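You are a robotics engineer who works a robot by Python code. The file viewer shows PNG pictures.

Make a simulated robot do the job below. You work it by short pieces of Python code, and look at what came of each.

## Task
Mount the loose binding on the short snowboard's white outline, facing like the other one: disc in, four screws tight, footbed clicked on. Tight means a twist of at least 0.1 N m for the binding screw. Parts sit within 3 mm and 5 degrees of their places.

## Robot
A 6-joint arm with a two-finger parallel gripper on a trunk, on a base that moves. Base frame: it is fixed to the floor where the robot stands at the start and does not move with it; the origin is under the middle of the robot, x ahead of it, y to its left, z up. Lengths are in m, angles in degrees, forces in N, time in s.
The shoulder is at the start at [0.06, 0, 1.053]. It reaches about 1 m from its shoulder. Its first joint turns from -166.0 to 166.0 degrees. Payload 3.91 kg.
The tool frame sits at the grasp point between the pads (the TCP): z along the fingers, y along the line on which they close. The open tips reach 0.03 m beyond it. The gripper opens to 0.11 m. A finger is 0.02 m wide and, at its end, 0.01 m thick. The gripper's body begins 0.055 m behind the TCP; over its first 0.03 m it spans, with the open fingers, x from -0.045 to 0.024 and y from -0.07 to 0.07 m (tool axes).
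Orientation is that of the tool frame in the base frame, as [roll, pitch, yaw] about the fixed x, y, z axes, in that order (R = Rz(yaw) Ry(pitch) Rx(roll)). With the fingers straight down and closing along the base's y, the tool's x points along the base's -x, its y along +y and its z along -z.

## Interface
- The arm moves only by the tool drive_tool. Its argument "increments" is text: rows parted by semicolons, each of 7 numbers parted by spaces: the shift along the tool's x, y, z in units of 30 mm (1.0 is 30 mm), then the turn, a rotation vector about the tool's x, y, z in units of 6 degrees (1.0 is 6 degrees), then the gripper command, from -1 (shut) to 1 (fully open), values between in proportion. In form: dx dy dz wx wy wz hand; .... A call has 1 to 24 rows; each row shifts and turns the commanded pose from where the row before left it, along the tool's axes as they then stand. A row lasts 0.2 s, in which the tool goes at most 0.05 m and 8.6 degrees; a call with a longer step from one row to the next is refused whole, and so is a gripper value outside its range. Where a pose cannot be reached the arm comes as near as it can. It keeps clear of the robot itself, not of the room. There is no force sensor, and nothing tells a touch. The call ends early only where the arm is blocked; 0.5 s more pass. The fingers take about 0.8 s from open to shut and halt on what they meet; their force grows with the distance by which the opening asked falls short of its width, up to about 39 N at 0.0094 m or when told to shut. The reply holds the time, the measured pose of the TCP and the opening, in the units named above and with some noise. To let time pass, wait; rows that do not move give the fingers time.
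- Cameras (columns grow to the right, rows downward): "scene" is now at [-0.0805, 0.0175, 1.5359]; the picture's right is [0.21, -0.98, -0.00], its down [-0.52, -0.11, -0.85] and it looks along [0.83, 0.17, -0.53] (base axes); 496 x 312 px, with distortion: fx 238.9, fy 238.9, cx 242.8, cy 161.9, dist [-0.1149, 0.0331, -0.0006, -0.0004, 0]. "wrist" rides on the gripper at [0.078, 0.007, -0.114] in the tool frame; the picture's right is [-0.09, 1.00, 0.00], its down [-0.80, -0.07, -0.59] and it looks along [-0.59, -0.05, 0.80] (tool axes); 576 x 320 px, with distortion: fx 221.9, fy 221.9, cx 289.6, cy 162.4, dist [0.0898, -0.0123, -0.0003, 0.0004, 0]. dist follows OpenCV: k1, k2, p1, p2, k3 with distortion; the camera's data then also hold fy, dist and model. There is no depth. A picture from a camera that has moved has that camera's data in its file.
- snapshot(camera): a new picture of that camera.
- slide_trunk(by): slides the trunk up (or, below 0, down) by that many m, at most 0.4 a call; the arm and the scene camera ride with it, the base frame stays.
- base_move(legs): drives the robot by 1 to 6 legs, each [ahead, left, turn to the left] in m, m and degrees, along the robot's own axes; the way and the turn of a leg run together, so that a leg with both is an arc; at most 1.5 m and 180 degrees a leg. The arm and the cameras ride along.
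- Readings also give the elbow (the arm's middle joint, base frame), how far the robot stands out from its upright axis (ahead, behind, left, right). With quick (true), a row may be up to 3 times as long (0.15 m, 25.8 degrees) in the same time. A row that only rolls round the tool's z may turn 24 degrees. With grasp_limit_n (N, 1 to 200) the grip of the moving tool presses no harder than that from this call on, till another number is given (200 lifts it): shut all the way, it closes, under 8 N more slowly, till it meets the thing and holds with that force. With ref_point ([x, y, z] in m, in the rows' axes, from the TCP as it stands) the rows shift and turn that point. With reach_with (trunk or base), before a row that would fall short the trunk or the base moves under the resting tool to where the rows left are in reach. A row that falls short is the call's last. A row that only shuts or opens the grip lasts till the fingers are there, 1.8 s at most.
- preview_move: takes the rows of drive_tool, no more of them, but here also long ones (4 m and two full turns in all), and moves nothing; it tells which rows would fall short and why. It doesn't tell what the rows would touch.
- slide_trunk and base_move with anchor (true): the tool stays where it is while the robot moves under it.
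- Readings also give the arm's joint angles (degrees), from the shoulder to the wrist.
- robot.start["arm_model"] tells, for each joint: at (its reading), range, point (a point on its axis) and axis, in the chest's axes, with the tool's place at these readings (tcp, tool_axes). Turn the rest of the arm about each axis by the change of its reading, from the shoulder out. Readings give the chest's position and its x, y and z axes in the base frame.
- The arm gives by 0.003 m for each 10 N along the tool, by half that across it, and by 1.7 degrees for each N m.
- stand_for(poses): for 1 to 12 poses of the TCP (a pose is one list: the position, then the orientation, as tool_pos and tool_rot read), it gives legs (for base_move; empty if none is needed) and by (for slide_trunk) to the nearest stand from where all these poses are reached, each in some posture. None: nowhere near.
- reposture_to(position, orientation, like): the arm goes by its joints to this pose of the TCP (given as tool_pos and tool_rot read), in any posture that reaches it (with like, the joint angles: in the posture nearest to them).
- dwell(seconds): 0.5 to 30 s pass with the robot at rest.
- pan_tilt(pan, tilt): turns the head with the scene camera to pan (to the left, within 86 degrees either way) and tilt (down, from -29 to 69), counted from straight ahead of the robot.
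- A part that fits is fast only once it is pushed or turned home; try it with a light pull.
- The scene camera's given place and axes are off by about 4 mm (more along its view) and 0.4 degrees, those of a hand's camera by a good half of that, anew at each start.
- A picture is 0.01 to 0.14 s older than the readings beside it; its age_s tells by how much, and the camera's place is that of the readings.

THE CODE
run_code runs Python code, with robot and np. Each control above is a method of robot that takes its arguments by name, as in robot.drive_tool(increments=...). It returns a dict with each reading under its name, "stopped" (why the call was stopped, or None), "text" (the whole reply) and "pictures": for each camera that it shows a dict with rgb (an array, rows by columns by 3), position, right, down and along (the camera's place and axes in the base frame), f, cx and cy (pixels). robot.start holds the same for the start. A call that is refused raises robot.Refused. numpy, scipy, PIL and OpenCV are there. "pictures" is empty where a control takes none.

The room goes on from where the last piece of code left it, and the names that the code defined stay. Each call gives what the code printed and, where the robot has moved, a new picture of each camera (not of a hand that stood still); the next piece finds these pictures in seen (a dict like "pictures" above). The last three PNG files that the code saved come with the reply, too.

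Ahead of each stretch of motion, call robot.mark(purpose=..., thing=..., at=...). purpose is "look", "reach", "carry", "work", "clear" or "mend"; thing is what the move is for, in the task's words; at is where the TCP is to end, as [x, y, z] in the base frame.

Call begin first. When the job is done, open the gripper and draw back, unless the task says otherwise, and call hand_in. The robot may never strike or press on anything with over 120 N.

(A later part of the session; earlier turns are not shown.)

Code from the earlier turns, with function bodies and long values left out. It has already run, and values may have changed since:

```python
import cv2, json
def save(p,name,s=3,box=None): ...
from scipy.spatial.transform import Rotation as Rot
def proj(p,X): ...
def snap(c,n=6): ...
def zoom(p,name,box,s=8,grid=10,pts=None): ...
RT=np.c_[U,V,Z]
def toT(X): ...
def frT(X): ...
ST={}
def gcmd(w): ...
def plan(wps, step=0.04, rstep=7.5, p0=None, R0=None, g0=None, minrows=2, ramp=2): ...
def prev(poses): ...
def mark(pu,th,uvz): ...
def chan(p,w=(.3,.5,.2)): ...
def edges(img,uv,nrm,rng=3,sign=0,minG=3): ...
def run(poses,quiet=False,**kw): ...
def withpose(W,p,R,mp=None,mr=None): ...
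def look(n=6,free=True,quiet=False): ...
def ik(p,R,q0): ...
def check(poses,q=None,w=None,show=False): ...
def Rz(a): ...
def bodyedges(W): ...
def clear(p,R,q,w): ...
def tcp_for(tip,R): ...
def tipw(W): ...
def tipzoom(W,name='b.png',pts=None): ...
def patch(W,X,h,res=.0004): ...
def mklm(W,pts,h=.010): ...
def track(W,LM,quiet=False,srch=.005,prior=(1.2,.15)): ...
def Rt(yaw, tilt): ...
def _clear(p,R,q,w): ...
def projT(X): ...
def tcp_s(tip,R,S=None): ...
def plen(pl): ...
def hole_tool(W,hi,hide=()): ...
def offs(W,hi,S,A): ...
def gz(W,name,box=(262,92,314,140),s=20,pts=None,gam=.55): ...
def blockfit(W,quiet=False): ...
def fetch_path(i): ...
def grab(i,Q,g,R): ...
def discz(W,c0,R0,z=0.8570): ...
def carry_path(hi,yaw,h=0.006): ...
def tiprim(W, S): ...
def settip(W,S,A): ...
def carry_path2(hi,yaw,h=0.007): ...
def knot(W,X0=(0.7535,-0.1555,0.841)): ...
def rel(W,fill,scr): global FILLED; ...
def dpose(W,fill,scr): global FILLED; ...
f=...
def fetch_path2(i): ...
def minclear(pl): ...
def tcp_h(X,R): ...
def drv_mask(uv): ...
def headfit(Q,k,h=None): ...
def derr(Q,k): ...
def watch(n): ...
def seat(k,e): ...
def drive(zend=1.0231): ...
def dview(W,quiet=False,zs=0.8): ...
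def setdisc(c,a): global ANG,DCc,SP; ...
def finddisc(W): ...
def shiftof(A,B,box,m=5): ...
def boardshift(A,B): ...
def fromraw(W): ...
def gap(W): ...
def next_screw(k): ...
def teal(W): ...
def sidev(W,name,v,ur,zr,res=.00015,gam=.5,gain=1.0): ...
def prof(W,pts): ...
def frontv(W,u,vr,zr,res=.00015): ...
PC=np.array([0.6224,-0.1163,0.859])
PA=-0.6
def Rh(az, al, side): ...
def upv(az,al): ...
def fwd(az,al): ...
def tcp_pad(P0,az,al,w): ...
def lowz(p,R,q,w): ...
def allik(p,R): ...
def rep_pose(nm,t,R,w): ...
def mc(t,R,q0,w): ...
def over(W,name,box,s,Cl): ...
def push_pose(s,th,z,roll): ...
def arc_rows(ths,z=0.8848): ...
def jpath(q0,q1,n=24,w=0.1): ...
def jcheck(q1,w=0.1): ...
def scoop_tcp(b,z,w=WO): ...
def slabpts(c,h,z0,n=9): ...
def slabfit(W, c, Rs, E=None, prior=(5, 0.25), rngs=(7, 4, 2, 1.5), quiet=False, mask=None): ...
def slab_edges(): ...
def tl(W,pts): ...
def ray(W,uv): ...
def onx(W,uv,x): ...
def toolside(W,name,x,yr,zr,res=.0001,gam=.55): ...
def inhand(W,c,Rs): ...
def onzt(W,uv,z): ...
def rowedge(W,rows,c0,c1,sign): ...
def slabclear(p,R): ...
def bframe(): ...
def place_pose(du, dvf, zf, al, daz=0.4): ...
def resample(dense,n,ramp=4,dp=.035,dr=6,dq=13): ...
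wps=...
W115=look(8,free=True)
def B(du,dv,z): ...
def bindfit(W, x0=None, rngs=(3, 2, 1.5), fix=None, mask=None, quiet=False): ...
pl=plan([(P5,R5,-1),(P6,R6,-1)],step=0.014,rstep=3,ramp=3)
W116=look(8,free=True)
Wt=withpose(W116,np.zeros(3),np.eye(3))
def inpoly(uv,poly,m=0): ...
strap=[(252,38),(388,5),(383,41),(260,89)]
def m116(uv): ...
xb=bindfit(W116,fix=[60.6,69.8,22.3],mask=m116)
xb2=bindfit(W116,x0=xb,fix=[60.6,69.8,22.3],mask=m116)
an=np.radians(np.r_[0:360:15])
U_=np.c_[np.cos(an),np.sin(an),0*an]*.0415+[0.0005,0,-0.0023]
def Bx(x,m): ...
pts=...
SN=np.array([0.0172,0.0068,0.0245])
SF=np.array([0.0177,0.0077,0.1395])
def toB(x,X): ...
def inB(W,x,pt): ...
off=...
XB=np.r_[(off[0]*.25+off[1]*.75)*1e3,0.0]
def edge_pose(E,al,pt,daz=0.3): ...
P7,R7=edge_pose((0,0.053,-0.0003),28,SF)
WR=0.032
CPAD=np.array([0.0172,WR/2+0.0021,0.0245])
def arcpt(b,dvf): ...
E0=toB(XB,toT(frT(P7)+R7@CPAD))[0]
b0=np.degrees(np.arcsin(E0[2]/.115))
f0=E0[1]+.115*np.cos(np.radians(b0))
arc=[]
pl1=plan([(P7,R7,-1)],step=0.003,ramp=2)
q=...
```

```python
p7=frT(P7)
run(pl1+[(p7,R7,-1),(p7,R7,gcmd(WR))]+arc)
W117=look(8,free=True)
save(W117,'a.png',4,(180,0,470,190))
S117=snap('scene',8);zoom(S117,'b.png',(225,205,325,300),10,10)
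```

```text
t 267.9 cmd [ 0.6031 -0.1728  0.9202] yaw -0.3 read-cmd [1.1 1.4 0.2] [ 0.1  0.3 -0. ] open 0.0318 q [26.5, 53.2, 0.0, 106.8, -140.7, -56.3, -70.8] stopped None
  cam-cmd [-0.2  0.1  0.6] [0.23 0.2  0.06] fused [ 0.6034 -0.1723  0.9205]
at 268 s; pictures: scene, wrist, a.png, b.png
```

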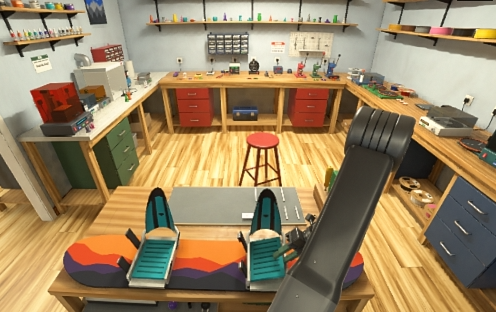

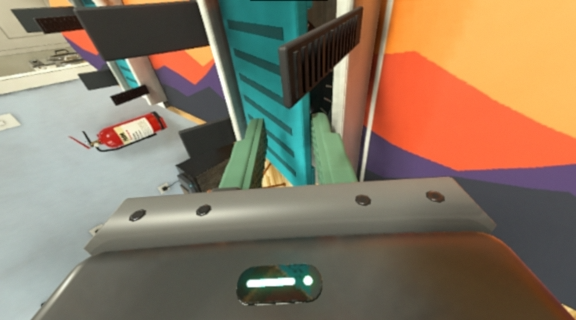

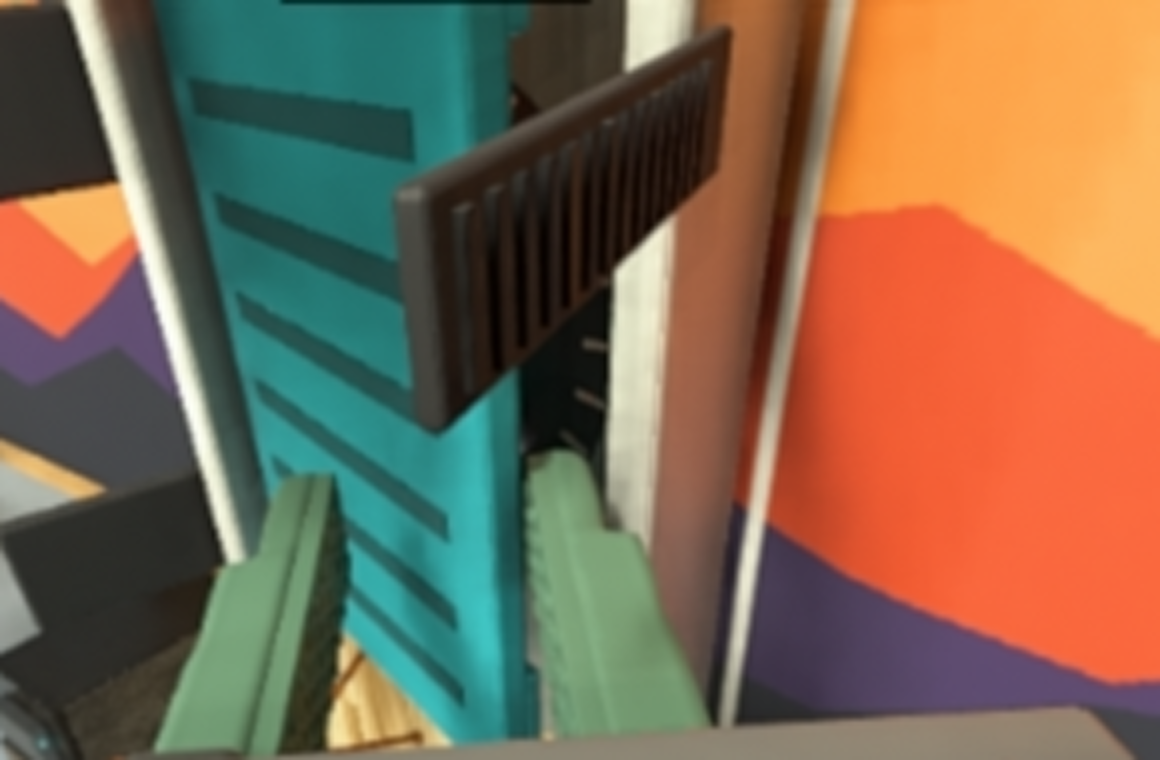

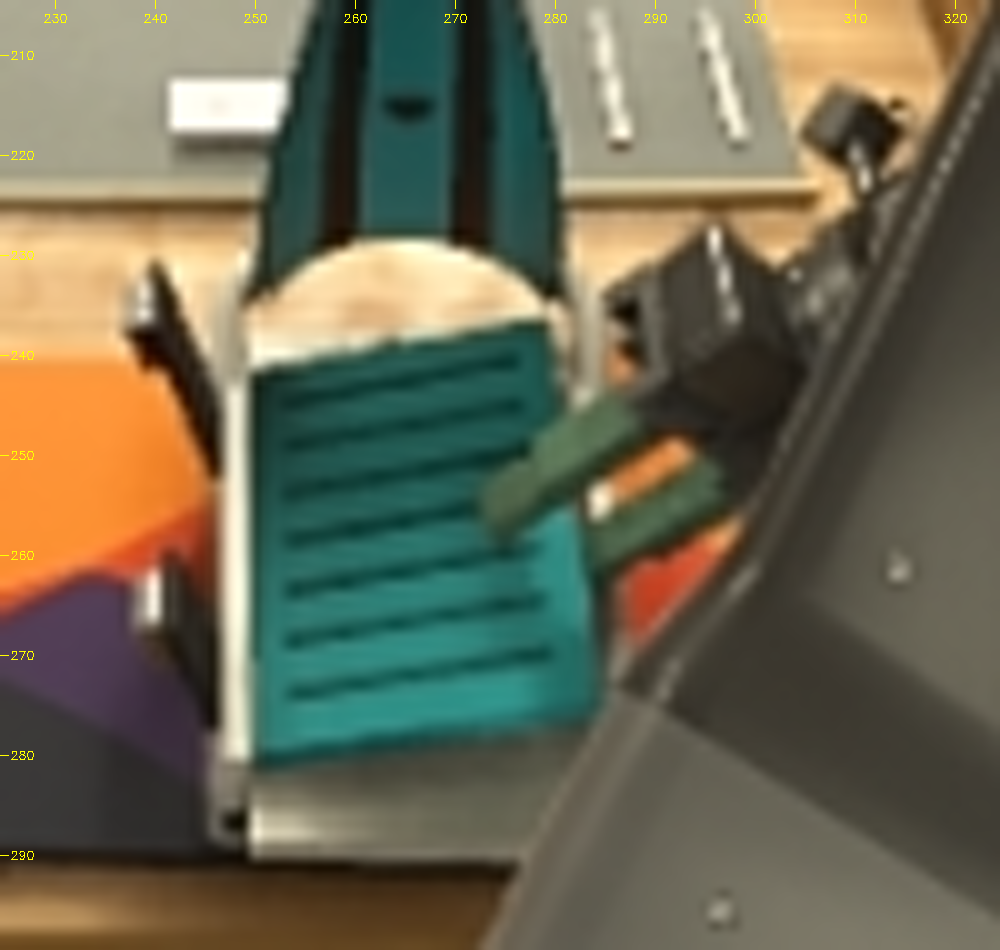

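```python
strap=[(279,46),(362,6),(360,44),(290,108),(283,105)]
def m117(uv): return ~inpoly(uv,strap,3)&~inpoly(uv,[(250,118),(264,118),(268,145),(262,190),(218,190)],3)&~inpoly(uv,[(311,112),(328,112),(360,182),(316,182)],3)&(uv[:,1]<180)&(uv[:,1]>4)
def slabB(x,E,b):   # slab bottom centre and axes (n=+dv, l=-du) from the far edge and the tilt
    Rb=Rz(PA+x[3]);Rs=Rb@Rz(90)@Rot.from_rotvec([0,np.radians(b),0]).as_matrix();return Bx(x,E)[0]-Rs@np.array([.0575,0,0]),Rs
cg,Rg=slabB(XB,(0,0.0574,0),16.3)
c17,R17=slabfit(W117,cg,Rg,prior=(3,1),mask=m117)
TICKMIN=-1
def m117b(uv): return m117(uv)&((uv[:,0]<238)|(uv[:,0]>322))&(uv[:,1]<135)
TICKMIN=1
xb3=bindfit(W117,x0=np.r_[XB,60.6,69.8,22.3],fix=[60.6,69.8,22.3],mask=m117b)
for x in (XB,xb3):
    print(np.round(toB(x,[c17+R17@np.array([n,l,0]) for n in(.0575,-.0575) for l in(-.08,.08)]),4).tolist())
print('near edge in tool',np.round((frT(c17+R17@np.array([-.0575,0.017,0]))-W117['tp'])@W117['tR'],4))
pts=np.r_[Bx(XB,U_),Bx(XB,[(a,b,.0223) for a in(-.09,-.04,-.01,.02,.05) for b in(-.0606,-.0698,.0606,.0698)]),[c17+R17@np.array([n,l,.01]) for n in(.0575,-.0575) for l in(-.04,0,.04,.08)]]
gz(W117,'b.png',(190,0,370,190),6,proj(W117,frT(pts)),.6)
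```

```text
slab n 141 med 0.11 x [ 0.63 -2.28  2.53  0.21 -0.15 -0.29] c [ 0.6218 -0.1171  0.8763]
  bind [159.67  -6.1    0.03   7.6   60.6   69.8   22.3 ] [(4, -0.0), (1, 0.01), (0, None), (0, None), (0, None), (0, None)]
[[0.081, 0.0548, 0.003], [-0.079, 0.0556, 0.0025], [0.0803, -0.0557, 0.0348], [-0.0797, -0.0549, 0.0344]]
[[-0.0716, 0.0686, 0.0015], [-0.23, 0.0905, 0.0011], [-0.0868, -0.0409, 0.0334], [-0.2453, -0.0189, 0.033]]
near edge in tool [0.0006 0.0188 0.0212]
at 268 s; pictures: b.png
```

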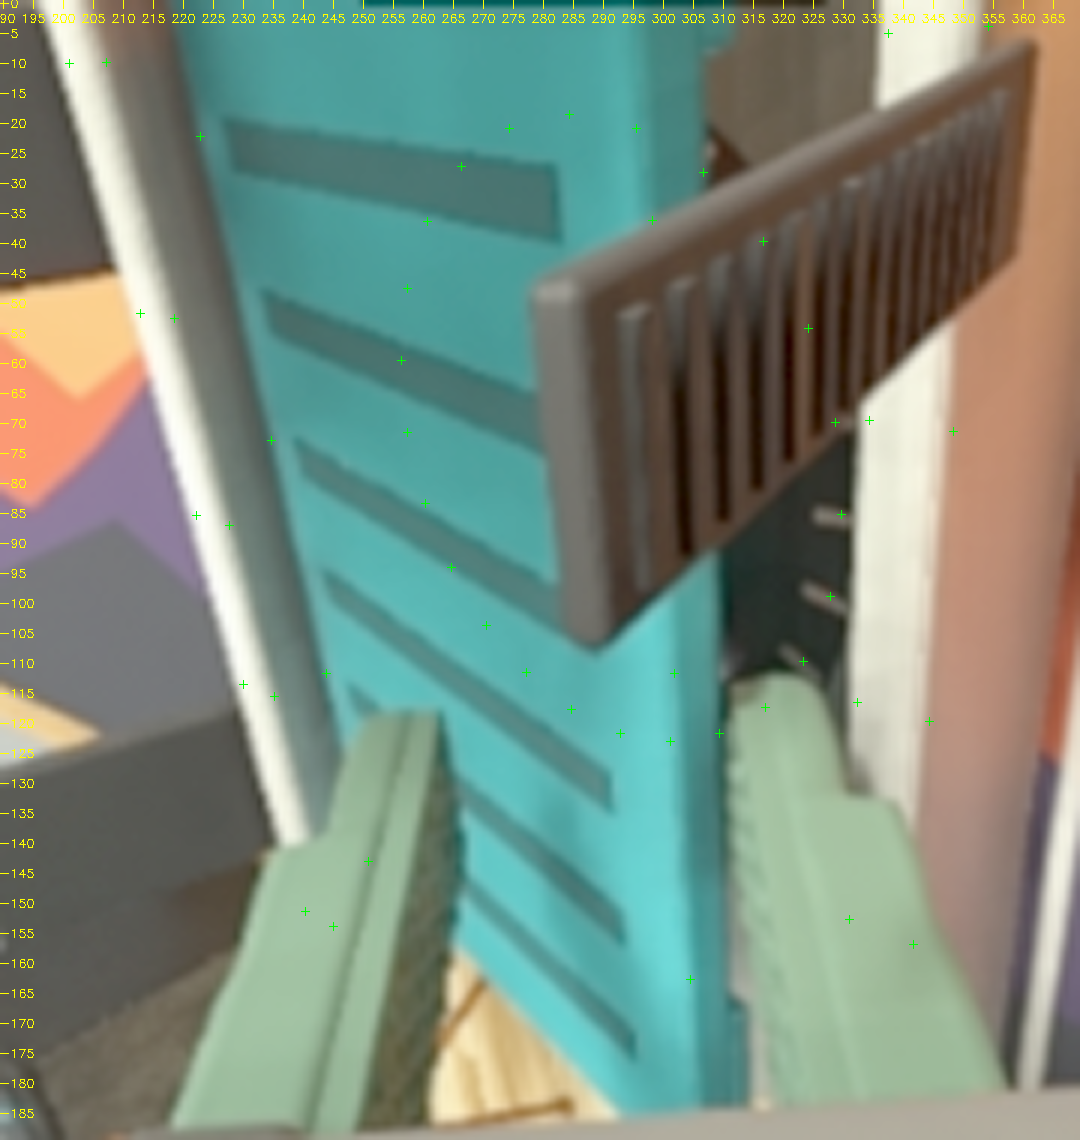

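```python
q0=np.array(ST['q'])
def press_pose(az,al,h,du=0,dv=0):
    R=Rh(az,al,-1);return toT(frT(Bx(XB,(du,dv,h))[0])-R@np.array([0,0,0.0295])),R
for az in (89.4,75,60,45,30,15):
    for al in (60,70,80,90):
        P,R=press_pose(az,al,0.008)
        P1,R1=press_pose(az,al,0.05)
        pl=plan([(P1,R1,-1),(P,R,-1)],step=.01,rstep=2,ramp=1);q=q0.copy();mx=0
        for p_,R_,g_ in pl:
            q2,e=ik(p_,R_,q);mx=max(mx,np.abs(q2-q).max());q=q2
        print(az,al,np.round(q),round(e,3),round(mx),clear(frT(P),R,q,0.0)['bind'])
```

```text
89.4 60 [  16.   53.    0.  110. -136.  -40.  -67.] 0.0 2 ('body2', np.float64(-0.005))
89.4 70 [  12.   50.    0.  112. -143.  -32.  -57.] 0.0 2 ('cam', np.float64(-0.001))
89.4 80 [   8.   48.    0.  112. -158.  -26.  -40.] 0.0 3 ('cam', np.float64(0.003))
89.4 90 [   3.   47.    0.  109. -180.  -24.  -14.] 0.0 4 ('cam', np.float64(0.01))
75 60 [  15.   52.    0.  117. -119.  -34.  -71.] 0.0 3 ('body', np.float64(0.001))
75 70 [  11.   49.    0.  117. -129.  -26.  -57.] 0.0 4 ('cam', np.float64(0.01))
75 80 [   8.   48.    0.  114. -152.  -22.  -31.] 0.0 4 ('cam', np.float64(0.009))
75 90 [   3.   47.    0.  109. -180.  -24.    0.] 0.0 5 ('cam', np.float64(0.012))
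60 60 [ 11.  51.   0. 123. -93. -30. -79.] 0.0 4 ('body', np.float64(0.004))
60 70 [   8.   49.    0.  122. -105.  -20.  -63.] 0.0 6 ('cam', np.float64(0.018))
60 80 [   7.   47.    0.  117. -144.  -17.  -23.] 0.0 5 ('cam', np.float64(0.015))
60 90 [   3.   47.    0.  109. -180.  -24.   15.] 0.0 5 ('cam', np.float64(0.013))
45 60 [  4.  51.   0. 127. -65. -29. -86.] 0.0 4 ('body', np.float64(0.003))
45 70 [  1.  48.   0. 125. -76. -17. -71.] 0.0 8 ('body', np.float64(0.018))
45 80 [   5.   47.    0.  120. -134.  -12.  -17.] 0.0 8 ('cam', np.float64(0.022))
45 90 [   3.   47.    0.  109. -180.  -24.   30.] 0.0 5 ('cam', np.float64(0.011))
30 60 [ -4.  51.   0. 129. -39. -30. -89.] 0.0 4 ('body2', np.float64(0.011))
30 70 [ -6.  48.   0. 126. -49. -15. -76.] 0.0 7 ('body', np.float64(0.027))
30 80 [   2.   47.    0.  122. -117.   -8.  -16.] 0.0 18 ('cam', np.float64(0.033))
30 90 [   3.   47.    0.  109. -180.  -24.   45.] 0.0 5 ('cam', np.float64(0.023))
15 60 [-11.  50.   0. 129. -16. -29. -90.] 0.0 4 ('cam', np.float64(0.028))
15 70 [-13.  47.   0. 125. -23. -12. -81.] 0.0 5 ('cam', np.float64(0.039))
15 80 [ -5.  46.   0. 124. -89.  -4. -23.] 0.0 46 ('cam', np.float64(0.038))
15 90 [   3.   47.    0.  109. -180.  -24.   60.] 0.0 5 ('cam', np.float64(0.035))
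at 268 s; pictures: none, as the robot has not moved
```

```python
am=robot.start['arm_model']
print([j['range'] for j in (am['joints'] if isinstance(am,dict) and 'joints' in am else am)] if True else '')
Pn=toT(ST['p']);f=fwd(89.7,48)
AZP,ALP=48,77
Pa=Pn-f*0.012
Pb=Pn-f*0.03+np.array([0,0.004,0.004])
Pc,Rc_=press_pose(AZP,ALP,0.040)
wps=[(Pa,ST['R'],gcmd(WR)),(Pb,Rh(86,53,-1),gcmd(WR)),((0.612,-0.150,0.952),Rh(68,68,-1),gcmd(0.012)),(Pc,Rc_,gcmd(0.0))]
pl=plan(wps,step=0.008,rstep=3.5,ramp=3)
q=np.array(ST['q'])
for p,R,g in pl:
    q,e=ik(p,R,q);print(np.round(toT(p),4),np.round(q),round((g+1)*.055,3),clear(p,R,q,(g+1)*.055)['bind'],round(lowz(p,R,q,(g+1)*.055)['tip'],4))
prev(pl)
```

```text
Traceback (most recent call last):
  File "code225", line 2, in <module>
    print([j['range'] for j in (am['joints'] if isinstance(am,dict) and 'joints' in am else am)] if True else '')
           ~^^^^^^^^^
TypeError: string indices must be integers, not 'str'
at 268 s; pictures: none, as the robot has not moved
```

```python
print(str(am)[:900])
Pn=toT(ST['p']);f=fwd(89.7,48)
AZP,ALP=48,77
Pa=Pn-f*0.012
Pb=Pn-f*0.03+np.array([0,0.004,0.004])
Pc,Rc_=press_pose(AZP,ALP,0.040)
wps=[(Pa,ST['R'],gcmd(WR)),(Pb,Rh(86,53,-1),gcmd(WR)),((0.612,-0.150,0.952),Rh(68,68,-1),gcmd(0.012)),(Pc,Rc_,gcmd(0.0))]
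pl=plan(wps,step=0.008,rstep=3.5,ramp=3)
q=np.array(ST['q'])
for p,R,g in pl:
    q,e=ik(p,R,q);print(np.round(toT(p),4),np.round(q),round((g+1)*.055,3),clear(p,R,q,(g+1)*.055)['bind'],round(lowz(p,R,q,(g+1)*.055)['tip'],4))
prev(pl)
```

```text
{'at': [28.21, 20.02, 0.0, 81.42, -0.01, 78.56, -28.21], 'range': [[-164.0, 164.0], [-84.0, 118.0], [0.0, 0.0], [2.0, 152.0], [-164.0, 164.0], [-115.0, 115.0], [-172.0, 172.0]], 'point': [[0.0595, 0.0006, -0.1798], [0.0594, 0.0007, 0.0002], [0.0982, -0.0201, 0.1214], [0.1474, -0.0464, 0.4214], [0.2383, -0.0951, 0.3496], [0.419, -0.2659, 0.3013], [0.419, -0.266, 0.2313]], 'axis': [[0.0006, -0.0007, -1.0], [0.4727, 0.8812, -0.0003], [0.0, 0.0, 0.0], [0.4727, 0.8812, -0.0003], [0.8639, -0.4634, -0.1974], [0.4726, 0.8813, -0.0004], [0.0006, -0.0008, -1.0]], 'slides': [False, False, False, False, False, False, False], 'tcp': [0.4191, -0.2661, 0.0963], 'tool_axes': [[-1.0, 0.0, -0.0006], [0.0, 1.0, -0.0008], [0.0006, -0.0008, -1.0]]}
[ 0.6031 -0.1748  0.922 ] [  27.   53.    0.  107. -141.  -56.  -71.] 0.032 ('fing', np.float64(0.0)) 0.8834
[ 0.603  -0.1785  0.9259] [  27.   53.    0.  106. -142.  -57.  -71.] 0.032 ('fing', np.float64(0.005)) 0.8873
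[ 0.603  -0.183   0.9328] [  28.   51.    0.  106. -142.  -57.  -69.] 0.032 ('fing', np.float64(0.01)) 0.8942
[ 0.603  -0.1871  0.9416] [  28.   49.    0.  107. -143.  -56.  -67.] 0.032 ('fing', np.float64(0.02)) 0.903
[ 0.603  -0.1889  0.9466] [  28.   48.    0.  108. -143.  -54.  -66.] 0.032 ('fing', np.float64(0.02)) 0.9082
[ 0.6034 -0.187   0.9481] [  27.   46.    0.  110. -142.  -51.  -63.] 0.029 ('fing', np.float64(0.019)) 0.9106
[ 0.6046 -0.1824  0.9494] [  26.   45.    0.  111. -141.  -48.  -61.] 0.026 ('fing', np.float64(0.019)) 0.9128
[ 0.6061 -0.1759  0.9504] [  24.   44.    0.  113. -140.  -45.  -58.] 0.023 ('fing', np.float64(0.023)) 0.9147
[ 0.6079 -0.1684  0.9512] [  22.   43.    0.  114. -138.  -41.  -55.] 0.02 ('fing', np.float64(0.029)) 0.9163
[ 0.6097 -0.1608  0.9517] [  20.   42.    0.  116. -137.  -38.  -52.] 0.017 ('fing', np.float64(0.035)) 0.9177
[ 0.6112 -0.1539  0.9519] [  18.   41.    0.  117. -137.  -35.  -49.] 0.014 ('fing', np.float64(0.038)) 0.9187
[ 0.6123 -0.1484  0.9519] [  17.   40.    0.  118. -136.  -32.  -45.] 0.011 ('fing', np.float64(0.04)) 0.9193
[ 0.6132 -0.1435  0.9505] [  15.   40.    0.  118. -136.  -30.  -41.] 0.009 ('fing', np.float64(0.042)) 0.9183
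[ 0.6141 -0.1388  0.9476] [  14.   40.    0.  119. -136.  -27.  -37.] 0.008 ('fing', np.float64(0.042)) 0.9158
[ 0.6149 -0.1343  0.9435] [  12.   40.    0.  119. -135.  -25.  -33.] 0.006 ('fing', np.float64(0.042)) 0.9121
[ 0.6156 -0.13    0.9384] [  10.   41.    0.  120. -135.  -22.  -29.] 0.004 ('fing', np.float64(0.042)) 0.9074
[ 0.6162 -0.1258  0.9326] [   9.   41.    0.  120. -135.  -20.  -24.] 0.002 ('cam', np.float64(0.041)) 0.9019
[ 0.6165 -0.1232  0.9285] [   8.   42.    0.  120. -136.  -18.  -21.] 0.001 ('cam', np.float64(0.038)) 0.898
[ 0.6167 -0.1219  0.9263] [   7.   42.    0.  120. -136.  -17.  -20.] 0.0 ('cam', np.float64(0.038)) 0.8959
every row is in reach
at 268 s; pictures: scene, wrist
```

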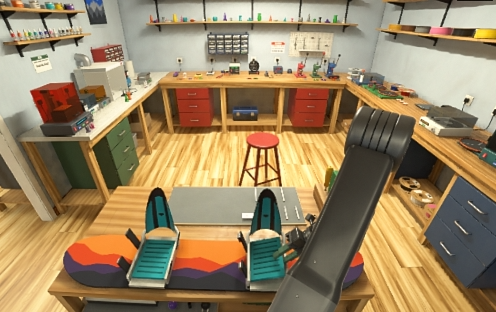

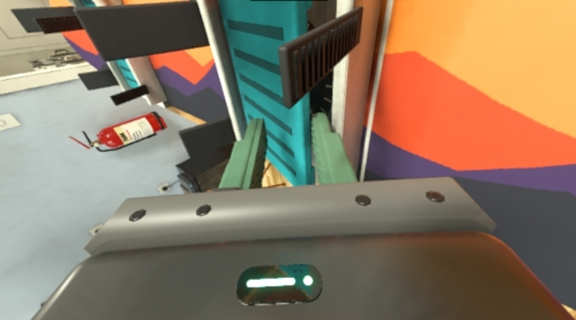

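```python
pl=plan([(Pn-f*0.018,ST['R'],gcmd(WR))],step=0.005,ramp=2)
run(pl)
W118=look(8,free=True)
save(W118,'a.png',4,(180,0,470,190))
S118=snap('scene',8);zoom(S118,'b.png',(225,205,325,300),10,10)
```

```text
t 269.4 cmd [ 0.603  -0.1849  0.9336] yaw -0.3 read-cmd [-0.   0.3  0.5] [ 0.1  0.3 -0.1] open 0.0318 q [27.9, 51.8, 0.0, 105.5, -142.8, -58.8, -69.3] stopped None
  cam-cmd [ 2.3  0.7 -0.1] [0.19 0.24 0.07] fused [ 0.6038 -0.1845  0.9337]
at 269 s; pictures: scene, wrist, a.png, b.png
```

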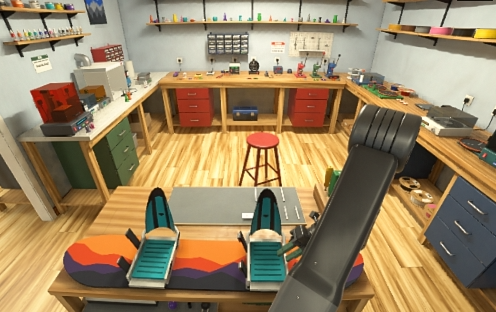

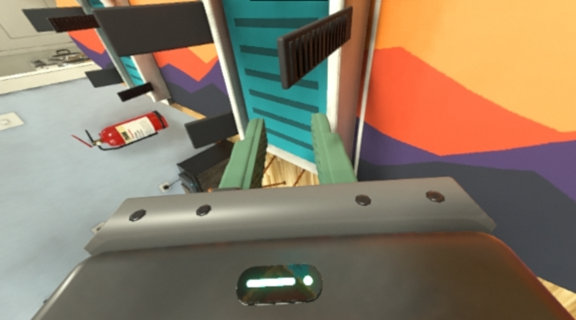

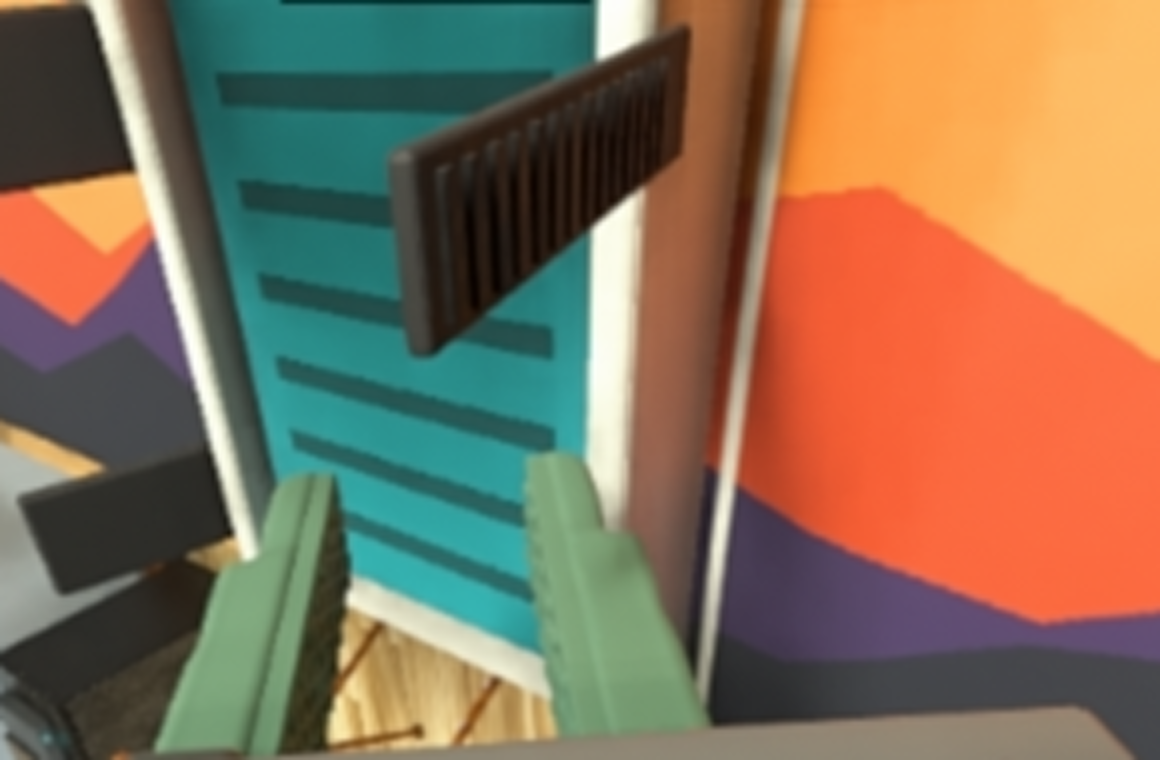

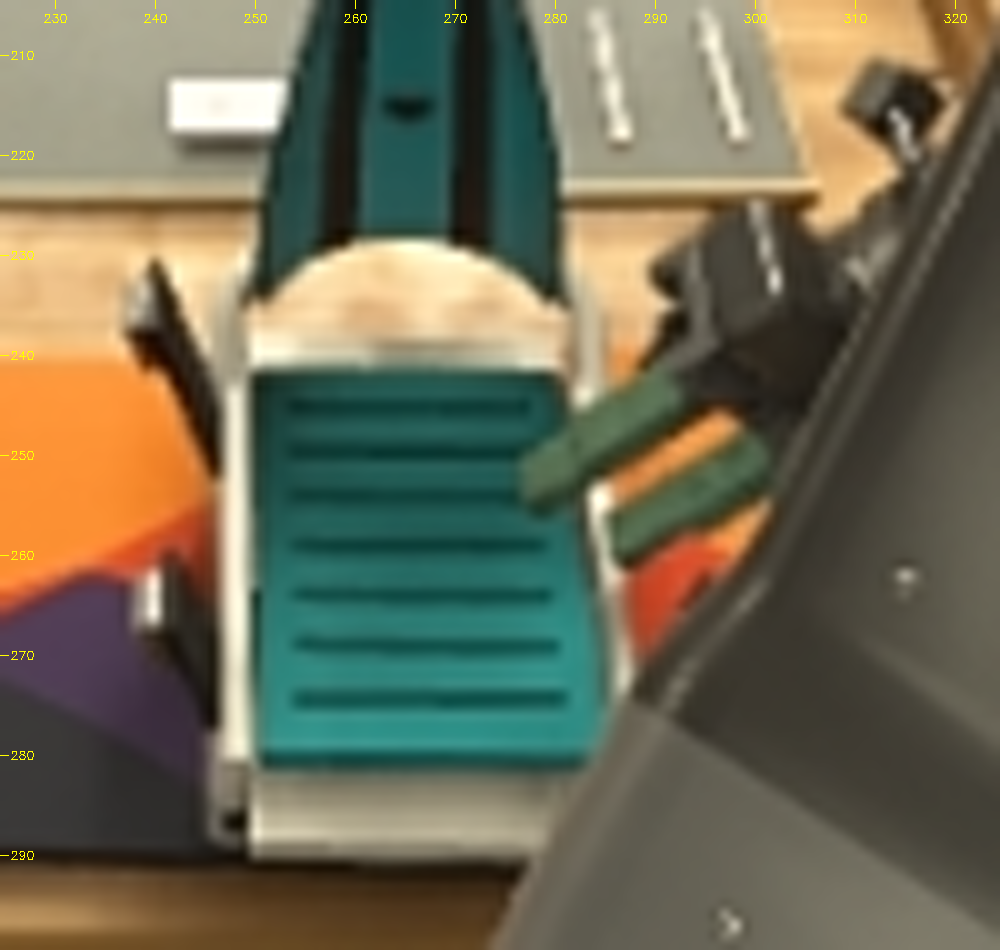

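```python
strap=[(277,37),(352,5),(351,41),(286,90),(282,88)]
def m118(uv): return ~inpoly(uv,strap,3)&~inpoly(uv,[(250,118),(264,118),(268,145),(262,190),(218,190)],3)&~inpoly(uv,[(311,112),(328,112),(360,182),(316,182)],3)&(uv[:,1]<180)&(uv[:,1]>4)
RIBS=slab_edges()[:-1]
cg,Rg=slabB(XB,(0,0.0575,0.001),0)
c18,R18=slabfit(W118,cg,Rg,E=RIBS,prior=(4,1),mask=m118)
print(np.round(toB(XB,[c18+R18@np.array([n,l,0]) for n in(.0575,-.0575) for l in(-.08,.08)]),4).tolist(),toB(XB,c18))
mark('reach','footbed',tuple(Pc))
wps=[(Pn-f*0.027+np.array([0,0.004,0.004]),Rh(86,53,-1),gcmd(WR)),((0.612,-0.150,0.948),Rh(68,68,-1),gcmd(0.012)),(Pc,Rc_,gcmd(0.0))]
pl=plan(wps,step=0.011,rstep=4.5,ramp=3)
check(pl)
print(len(pl))
run(pl)
W119=look(8,free=True)
save(W119,'a.png',3,(60,0,500,200))
```

```text
slab n 123 med 0.1 x [ 0.55  0.12  2.79 -0.08 -0.1   0.02] c [ 0.6217 -0.1169  0.8614]
[[0.0805, 0.0576, 0.0039], [-0.0795, 0.0576, 0.0036], [0.0806, -0.0574, 0.004], [-0.0794, -0.0574, 0.0037]] [[0.0005 0.0001 0.0038]]
clearance {'bind': ('fing', 0.015, 0), 'other': ('body', 0.256, 13), 'green': ('cam', 0.17, 0), 'yellow': ('cam', 0.263, 0)} end q [   7.5   41.9    0.   120.3 -135.9  -17.4  -19.5]
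14
t 273.2 cmd [ 0.6167 -0.1219  0.9263] yaw -42.0 read-cmd [ 0.3  0.5 -0.3] [ 0.13  0.15 -0.1 ] open 0.0 q [7.6, 41.9, 0.0, 120.1, -136.6, -17.6, -18.8] stopped None
  cam-cmd [0.3 0.2 0.1] [ 0.11  0.13 -0.05] fused [ 0.6169 -0.1217  0.9263]
at 273 s; pictures: scene, wrist, a.png
```

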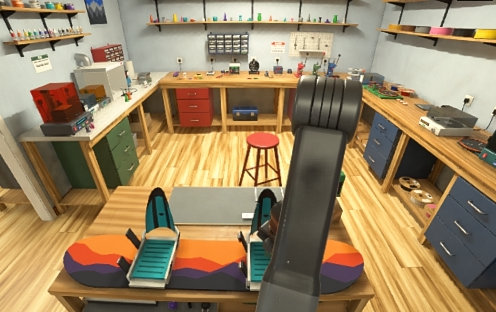

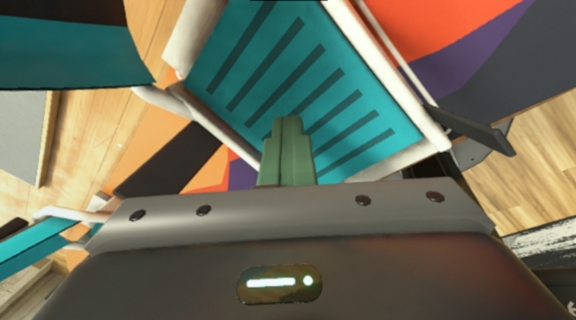

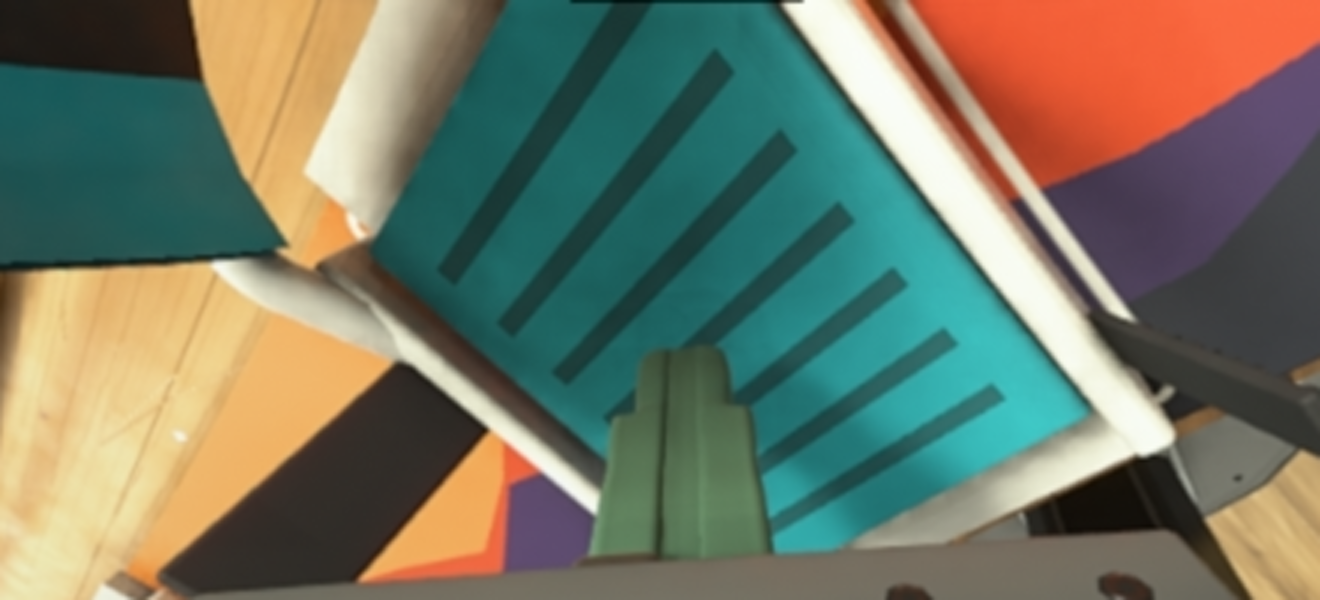

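```python
fing=[(272,114),(303,114),(311,134),(320,190),(255,190),(262,136)]
def m119(uv): return ~inpoly(uv,fing,3)&(uv[:,1]<176)&(uv[:,1]>4)
c19,R19=slabfit(W119,c18,R18,E=RIBS,prior=(4,1),mask=m119)
print(np.round(toB(XB,[c19+R19@np.array([n,l,0]) for n in(.0575,-.0575) for l in(-.08,.08)]),4).tolist(),toB(XB,c19))
pts=np.r_[Bx(XB,[(a,b,0) for a in(-.105,.105) for b in(-.06,-.03,0,.03,.06)]),Bx(XB,[(a,b,.0223) for a in(-.09,-.04,0,.05) for b in(-.0606,-.0698,.0606,.0698)]),[c19+R19@np.array([n,l,.01]) for n in(.0575,0,-.0575) for l in(-.08,-.04,0,.04,.08)]]
gz(W119,'b.png',(150,0,460,190),5,proj(W119,frT(pts)),.8)
```

```text
slab n 147 med 0.01 x [-0.13 -1.04 -0.72 -0.2   0.01 -0.06] c [ 0.6216 -0.1179  0.8607]
[[0.0805, 0.0565, 0.0029], [-0.0795, 0.0566, 0.0027], [0.0804, -0.0585, 0.0035], [-0.0796, -0.0584, 0.0032]] [[ 0.0004 -0.0009  0.0031]]
at 273 s; pictures: b.png
```

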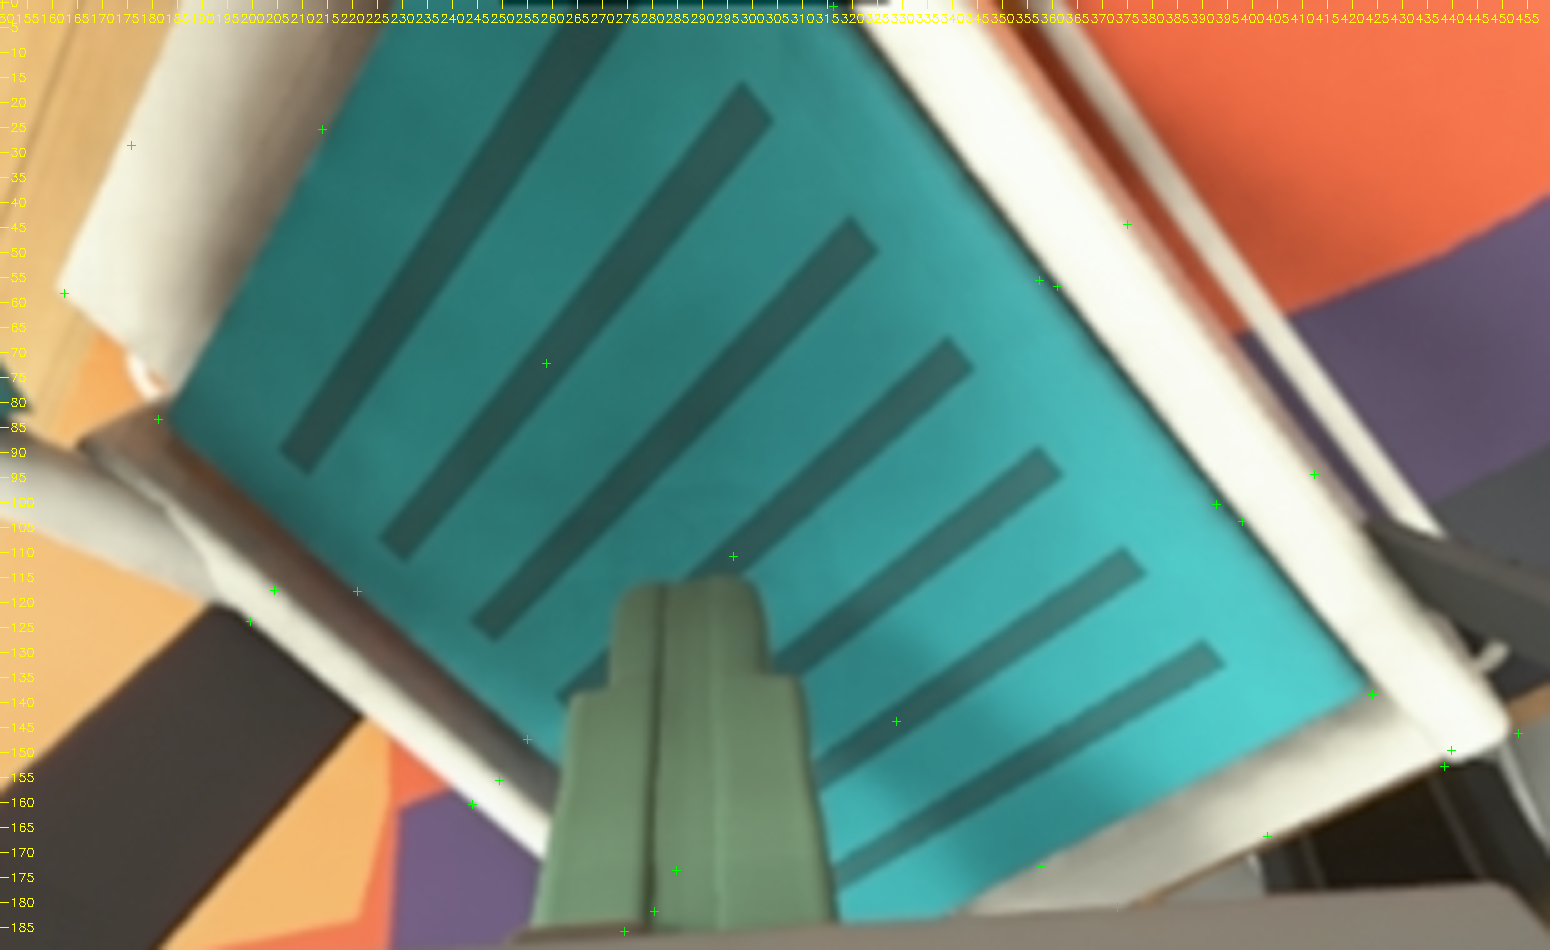

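```python
zc=0.8707+0.0021   # tip centre at first touch
def tip_pose(z,back=0.0):
    R=Rh(AZP,ALP,-1);X=np.r_[c19[:2],z]+np.r_[fwd(AZP,0)[:2]*back,0];return toT(frT(X)-R@np.array([0,0,0.0295])),R
Pt0,Rp=tip_pose(zc+0.002,0.002);Pt1,_=tip_pose(zc-0.009,0.003)
mark('work','footbed',tuple(Pt1))
pl=plan([(Pt0,Rp,-1)],step=0.008,ramp=2)
pl+=plan([(Pt1,Rp,-1)],step=0.0025,ramp=1,p0=pl[-1][0],R0=pl[-1][1],g0=-1)
check(pl);print(len(pl))
run(pl)
W120=look(8,free=False)
c20,R20=slabfit(W120,c19,R19,E=RIBS,prior=(4,1),mask=m119);print(toB(XB,c20))
pts=np.r_[Bx(XB,[(a,b,0) for a in(-.105,.105) for b in(-.06,-.03,0,.03,.06)]),Bx(XB,[(a,b,.0223) for a in(-.09,-.04,0,.05) for b in(-.0606,-.0698,.0606,.0698)]),[c20+R20@np.array([n,l,.01]) for n in(.0575,0,-.0575) for l in(-.08,-.04,0,.04,.08)]]
gz(W120,'b.png',(130,0,490,190),4,proj(W120,frT(pts)),.8)
```

```text
clearance {'bind': ('cam', 0.02, 8), 'other': ('body', 0.252, 5), 'green': ('cam', 0.258, 0), 'yellow': ('cam', 0.334, 0)} end q [   3.6   47.6    0.   121.8 -111.9  -12.6  -40.5]
9
t 275.3 cmd [ 0.6191 -0.1206  0.8925] yaw -42.0 read-cmd [0.2 0.  8.6] [-0.12 -0.43 -0.1 ] open 0.0 q [4.4, 46.2, 0.0, 121.9, -115.9, -13.0, -37.1] stopped None
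  cam-cmd [-0.8 -1.7  9. ] [-0.15 -0.39  0.  ] fused [ 0.6188 -0.1215  0.9013]
  slab n 134 med 0.07 x [ 0.98  0.81 -0.68 -0.11 -0.14  0.02] c [ 0.6225 -0.1171  0.86  ]
[[ 0.0014 -0.0001  0.0024]]
at 275 s; pictures: scene, wrist, b.png
```

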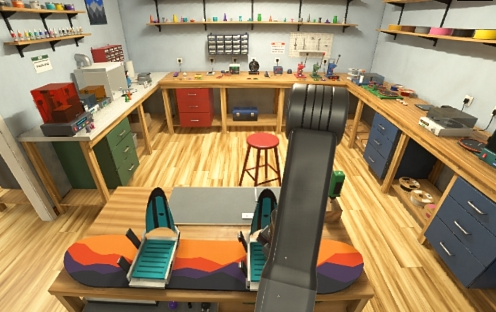

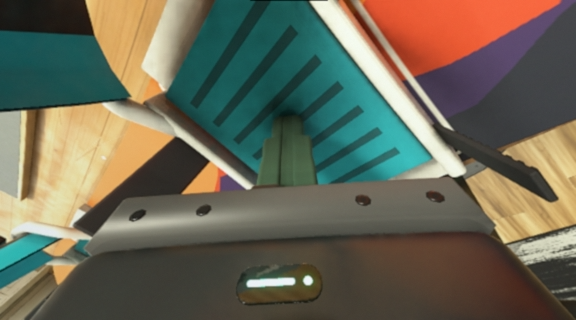

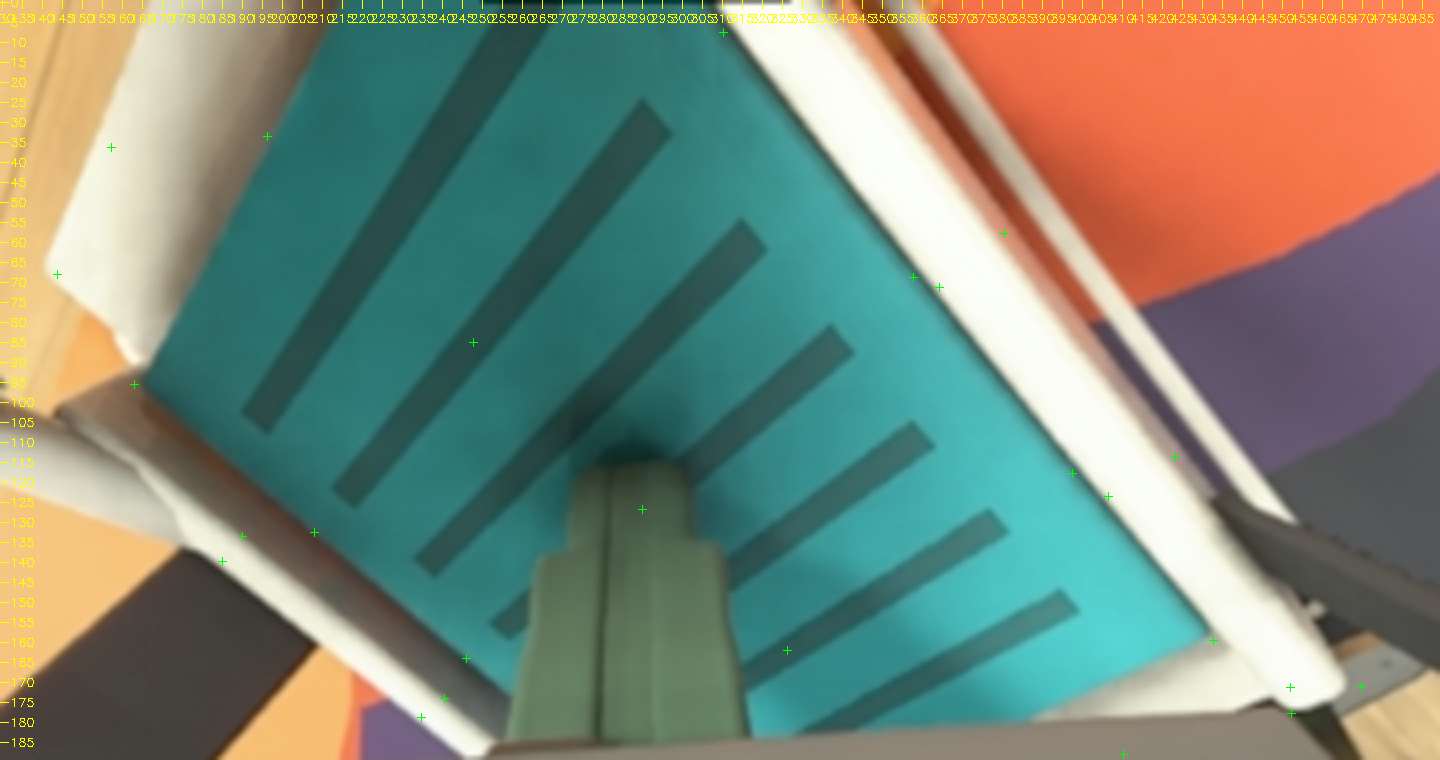

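```python
LINES={'railN_out':((-.03,-.0698,.0223),(.035,-.0698,.0223)),'railN_in':((-.085,-.0606,.0223),(.035,-.0606,.0223)),
 'railP_in':((.0,.0606,.0223),(.055,.0606,.0223)),'railP_out':((.005,.0698,.0223),(.03,.0698,.0223)),
 'heel':((.105,.012,0),(.105,.057,0)),'plateP':((.096,.06,0),(.103,.06,0)),'toe':((-.105,-.055,0),(-.105,-.035,0))}
def linepts(W,x,mask,rg=4,n=14):
    out={}
    for k,(A,B_) in LINES.items():
        m=np.linspace(A,B_,n);d=(m[-1]-m[0]);d/=np.linalg.norm(d)
        uv=proj(W,frT(Bx(x,m)));t=proj(W,frT(Bx(x,m+d*.001)))-uv;t/=np.linalg.norm(t,axis=1,keepdims=True);nr=np.c_[t[:,1],-t[:,0]]
        e,g=edges(chan(W,(0,0,1) if k in('heel','plateP') else (1,0,0) if 'in' in k else (.2,.3,.5)),uv,nr,rg,0,3);ok=~np.isnan(e[:,0])&mask(uv)
        out[k]=(m[ok],e[ok],nr[ok])
    return out
def rel(W,c,Rs,mask,show=None):
    c,Rs=slabfit(W,c,Rs,E=RIBS,prior=(4,2),mask=mask,quiet=True)
    D=linepts(W,XB,mask);res={}
    for k,(m,e,nr) in D.items():
        if len(m)<3: continue
        # signed offset in the slab's frame, at the model height over the slab's bottom
        r=ray(W,e)@RT@Rs;o=(toT(W['position'])-c)@Rs;h=m[0,2]-0.0015
        X=o+r*((h-o[2])/r[:,2])[:,None];ax=0 if k[:4] in('rail','plat') else 1
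        res[k]=(len(m),round(float(np.median(X[:,ax]))*1e3,2),round(float(np.median(r[:,ax]/-r[:,2])),2),round(float(np.std(X[:,ax]))*1e3,2))
    if show: gz(W,show,(130,0,490,190),4,np.vstack([v[1] for v in D.values()]),.8)
    return res
for W,c,R,nm in((W119,c19,R19,'a.png'),(W120,c20,R20,'b.png')): print(rel(W,c,R,m119,nm))
```

```text
{'railN_out': (12, -69.04, 0.07, 0.9), 'railN_in': (14, -60.32, 0.12, 0.08), 'railP_in': (14, 59.76, 0.91, 0.18), 'railP_out': (14, 69.02, 0.97, 0.08), 'heel': (14, -105.32, -0.42, 0.07), 'plateP': (14, 60.17, 0.79, 0.05), 'toe': (14, 104.89, 0.77, 0.1)}
{'railN_out': (13, -71.02, 0.07, 1.03), 'railN_in': (14, -60.3, 0.15, 0.22), 'railP_in': (14, 60.67, 1.08, 0.1), 'railP_out': (14, 70.6, 1.16, 0.1), 'heel': (14, -105.28, -0.49, 0.15), 'plateP': (14, 61.17, 0.93, 0.05)}
at 275 s; pictures: a.png, b.png
```

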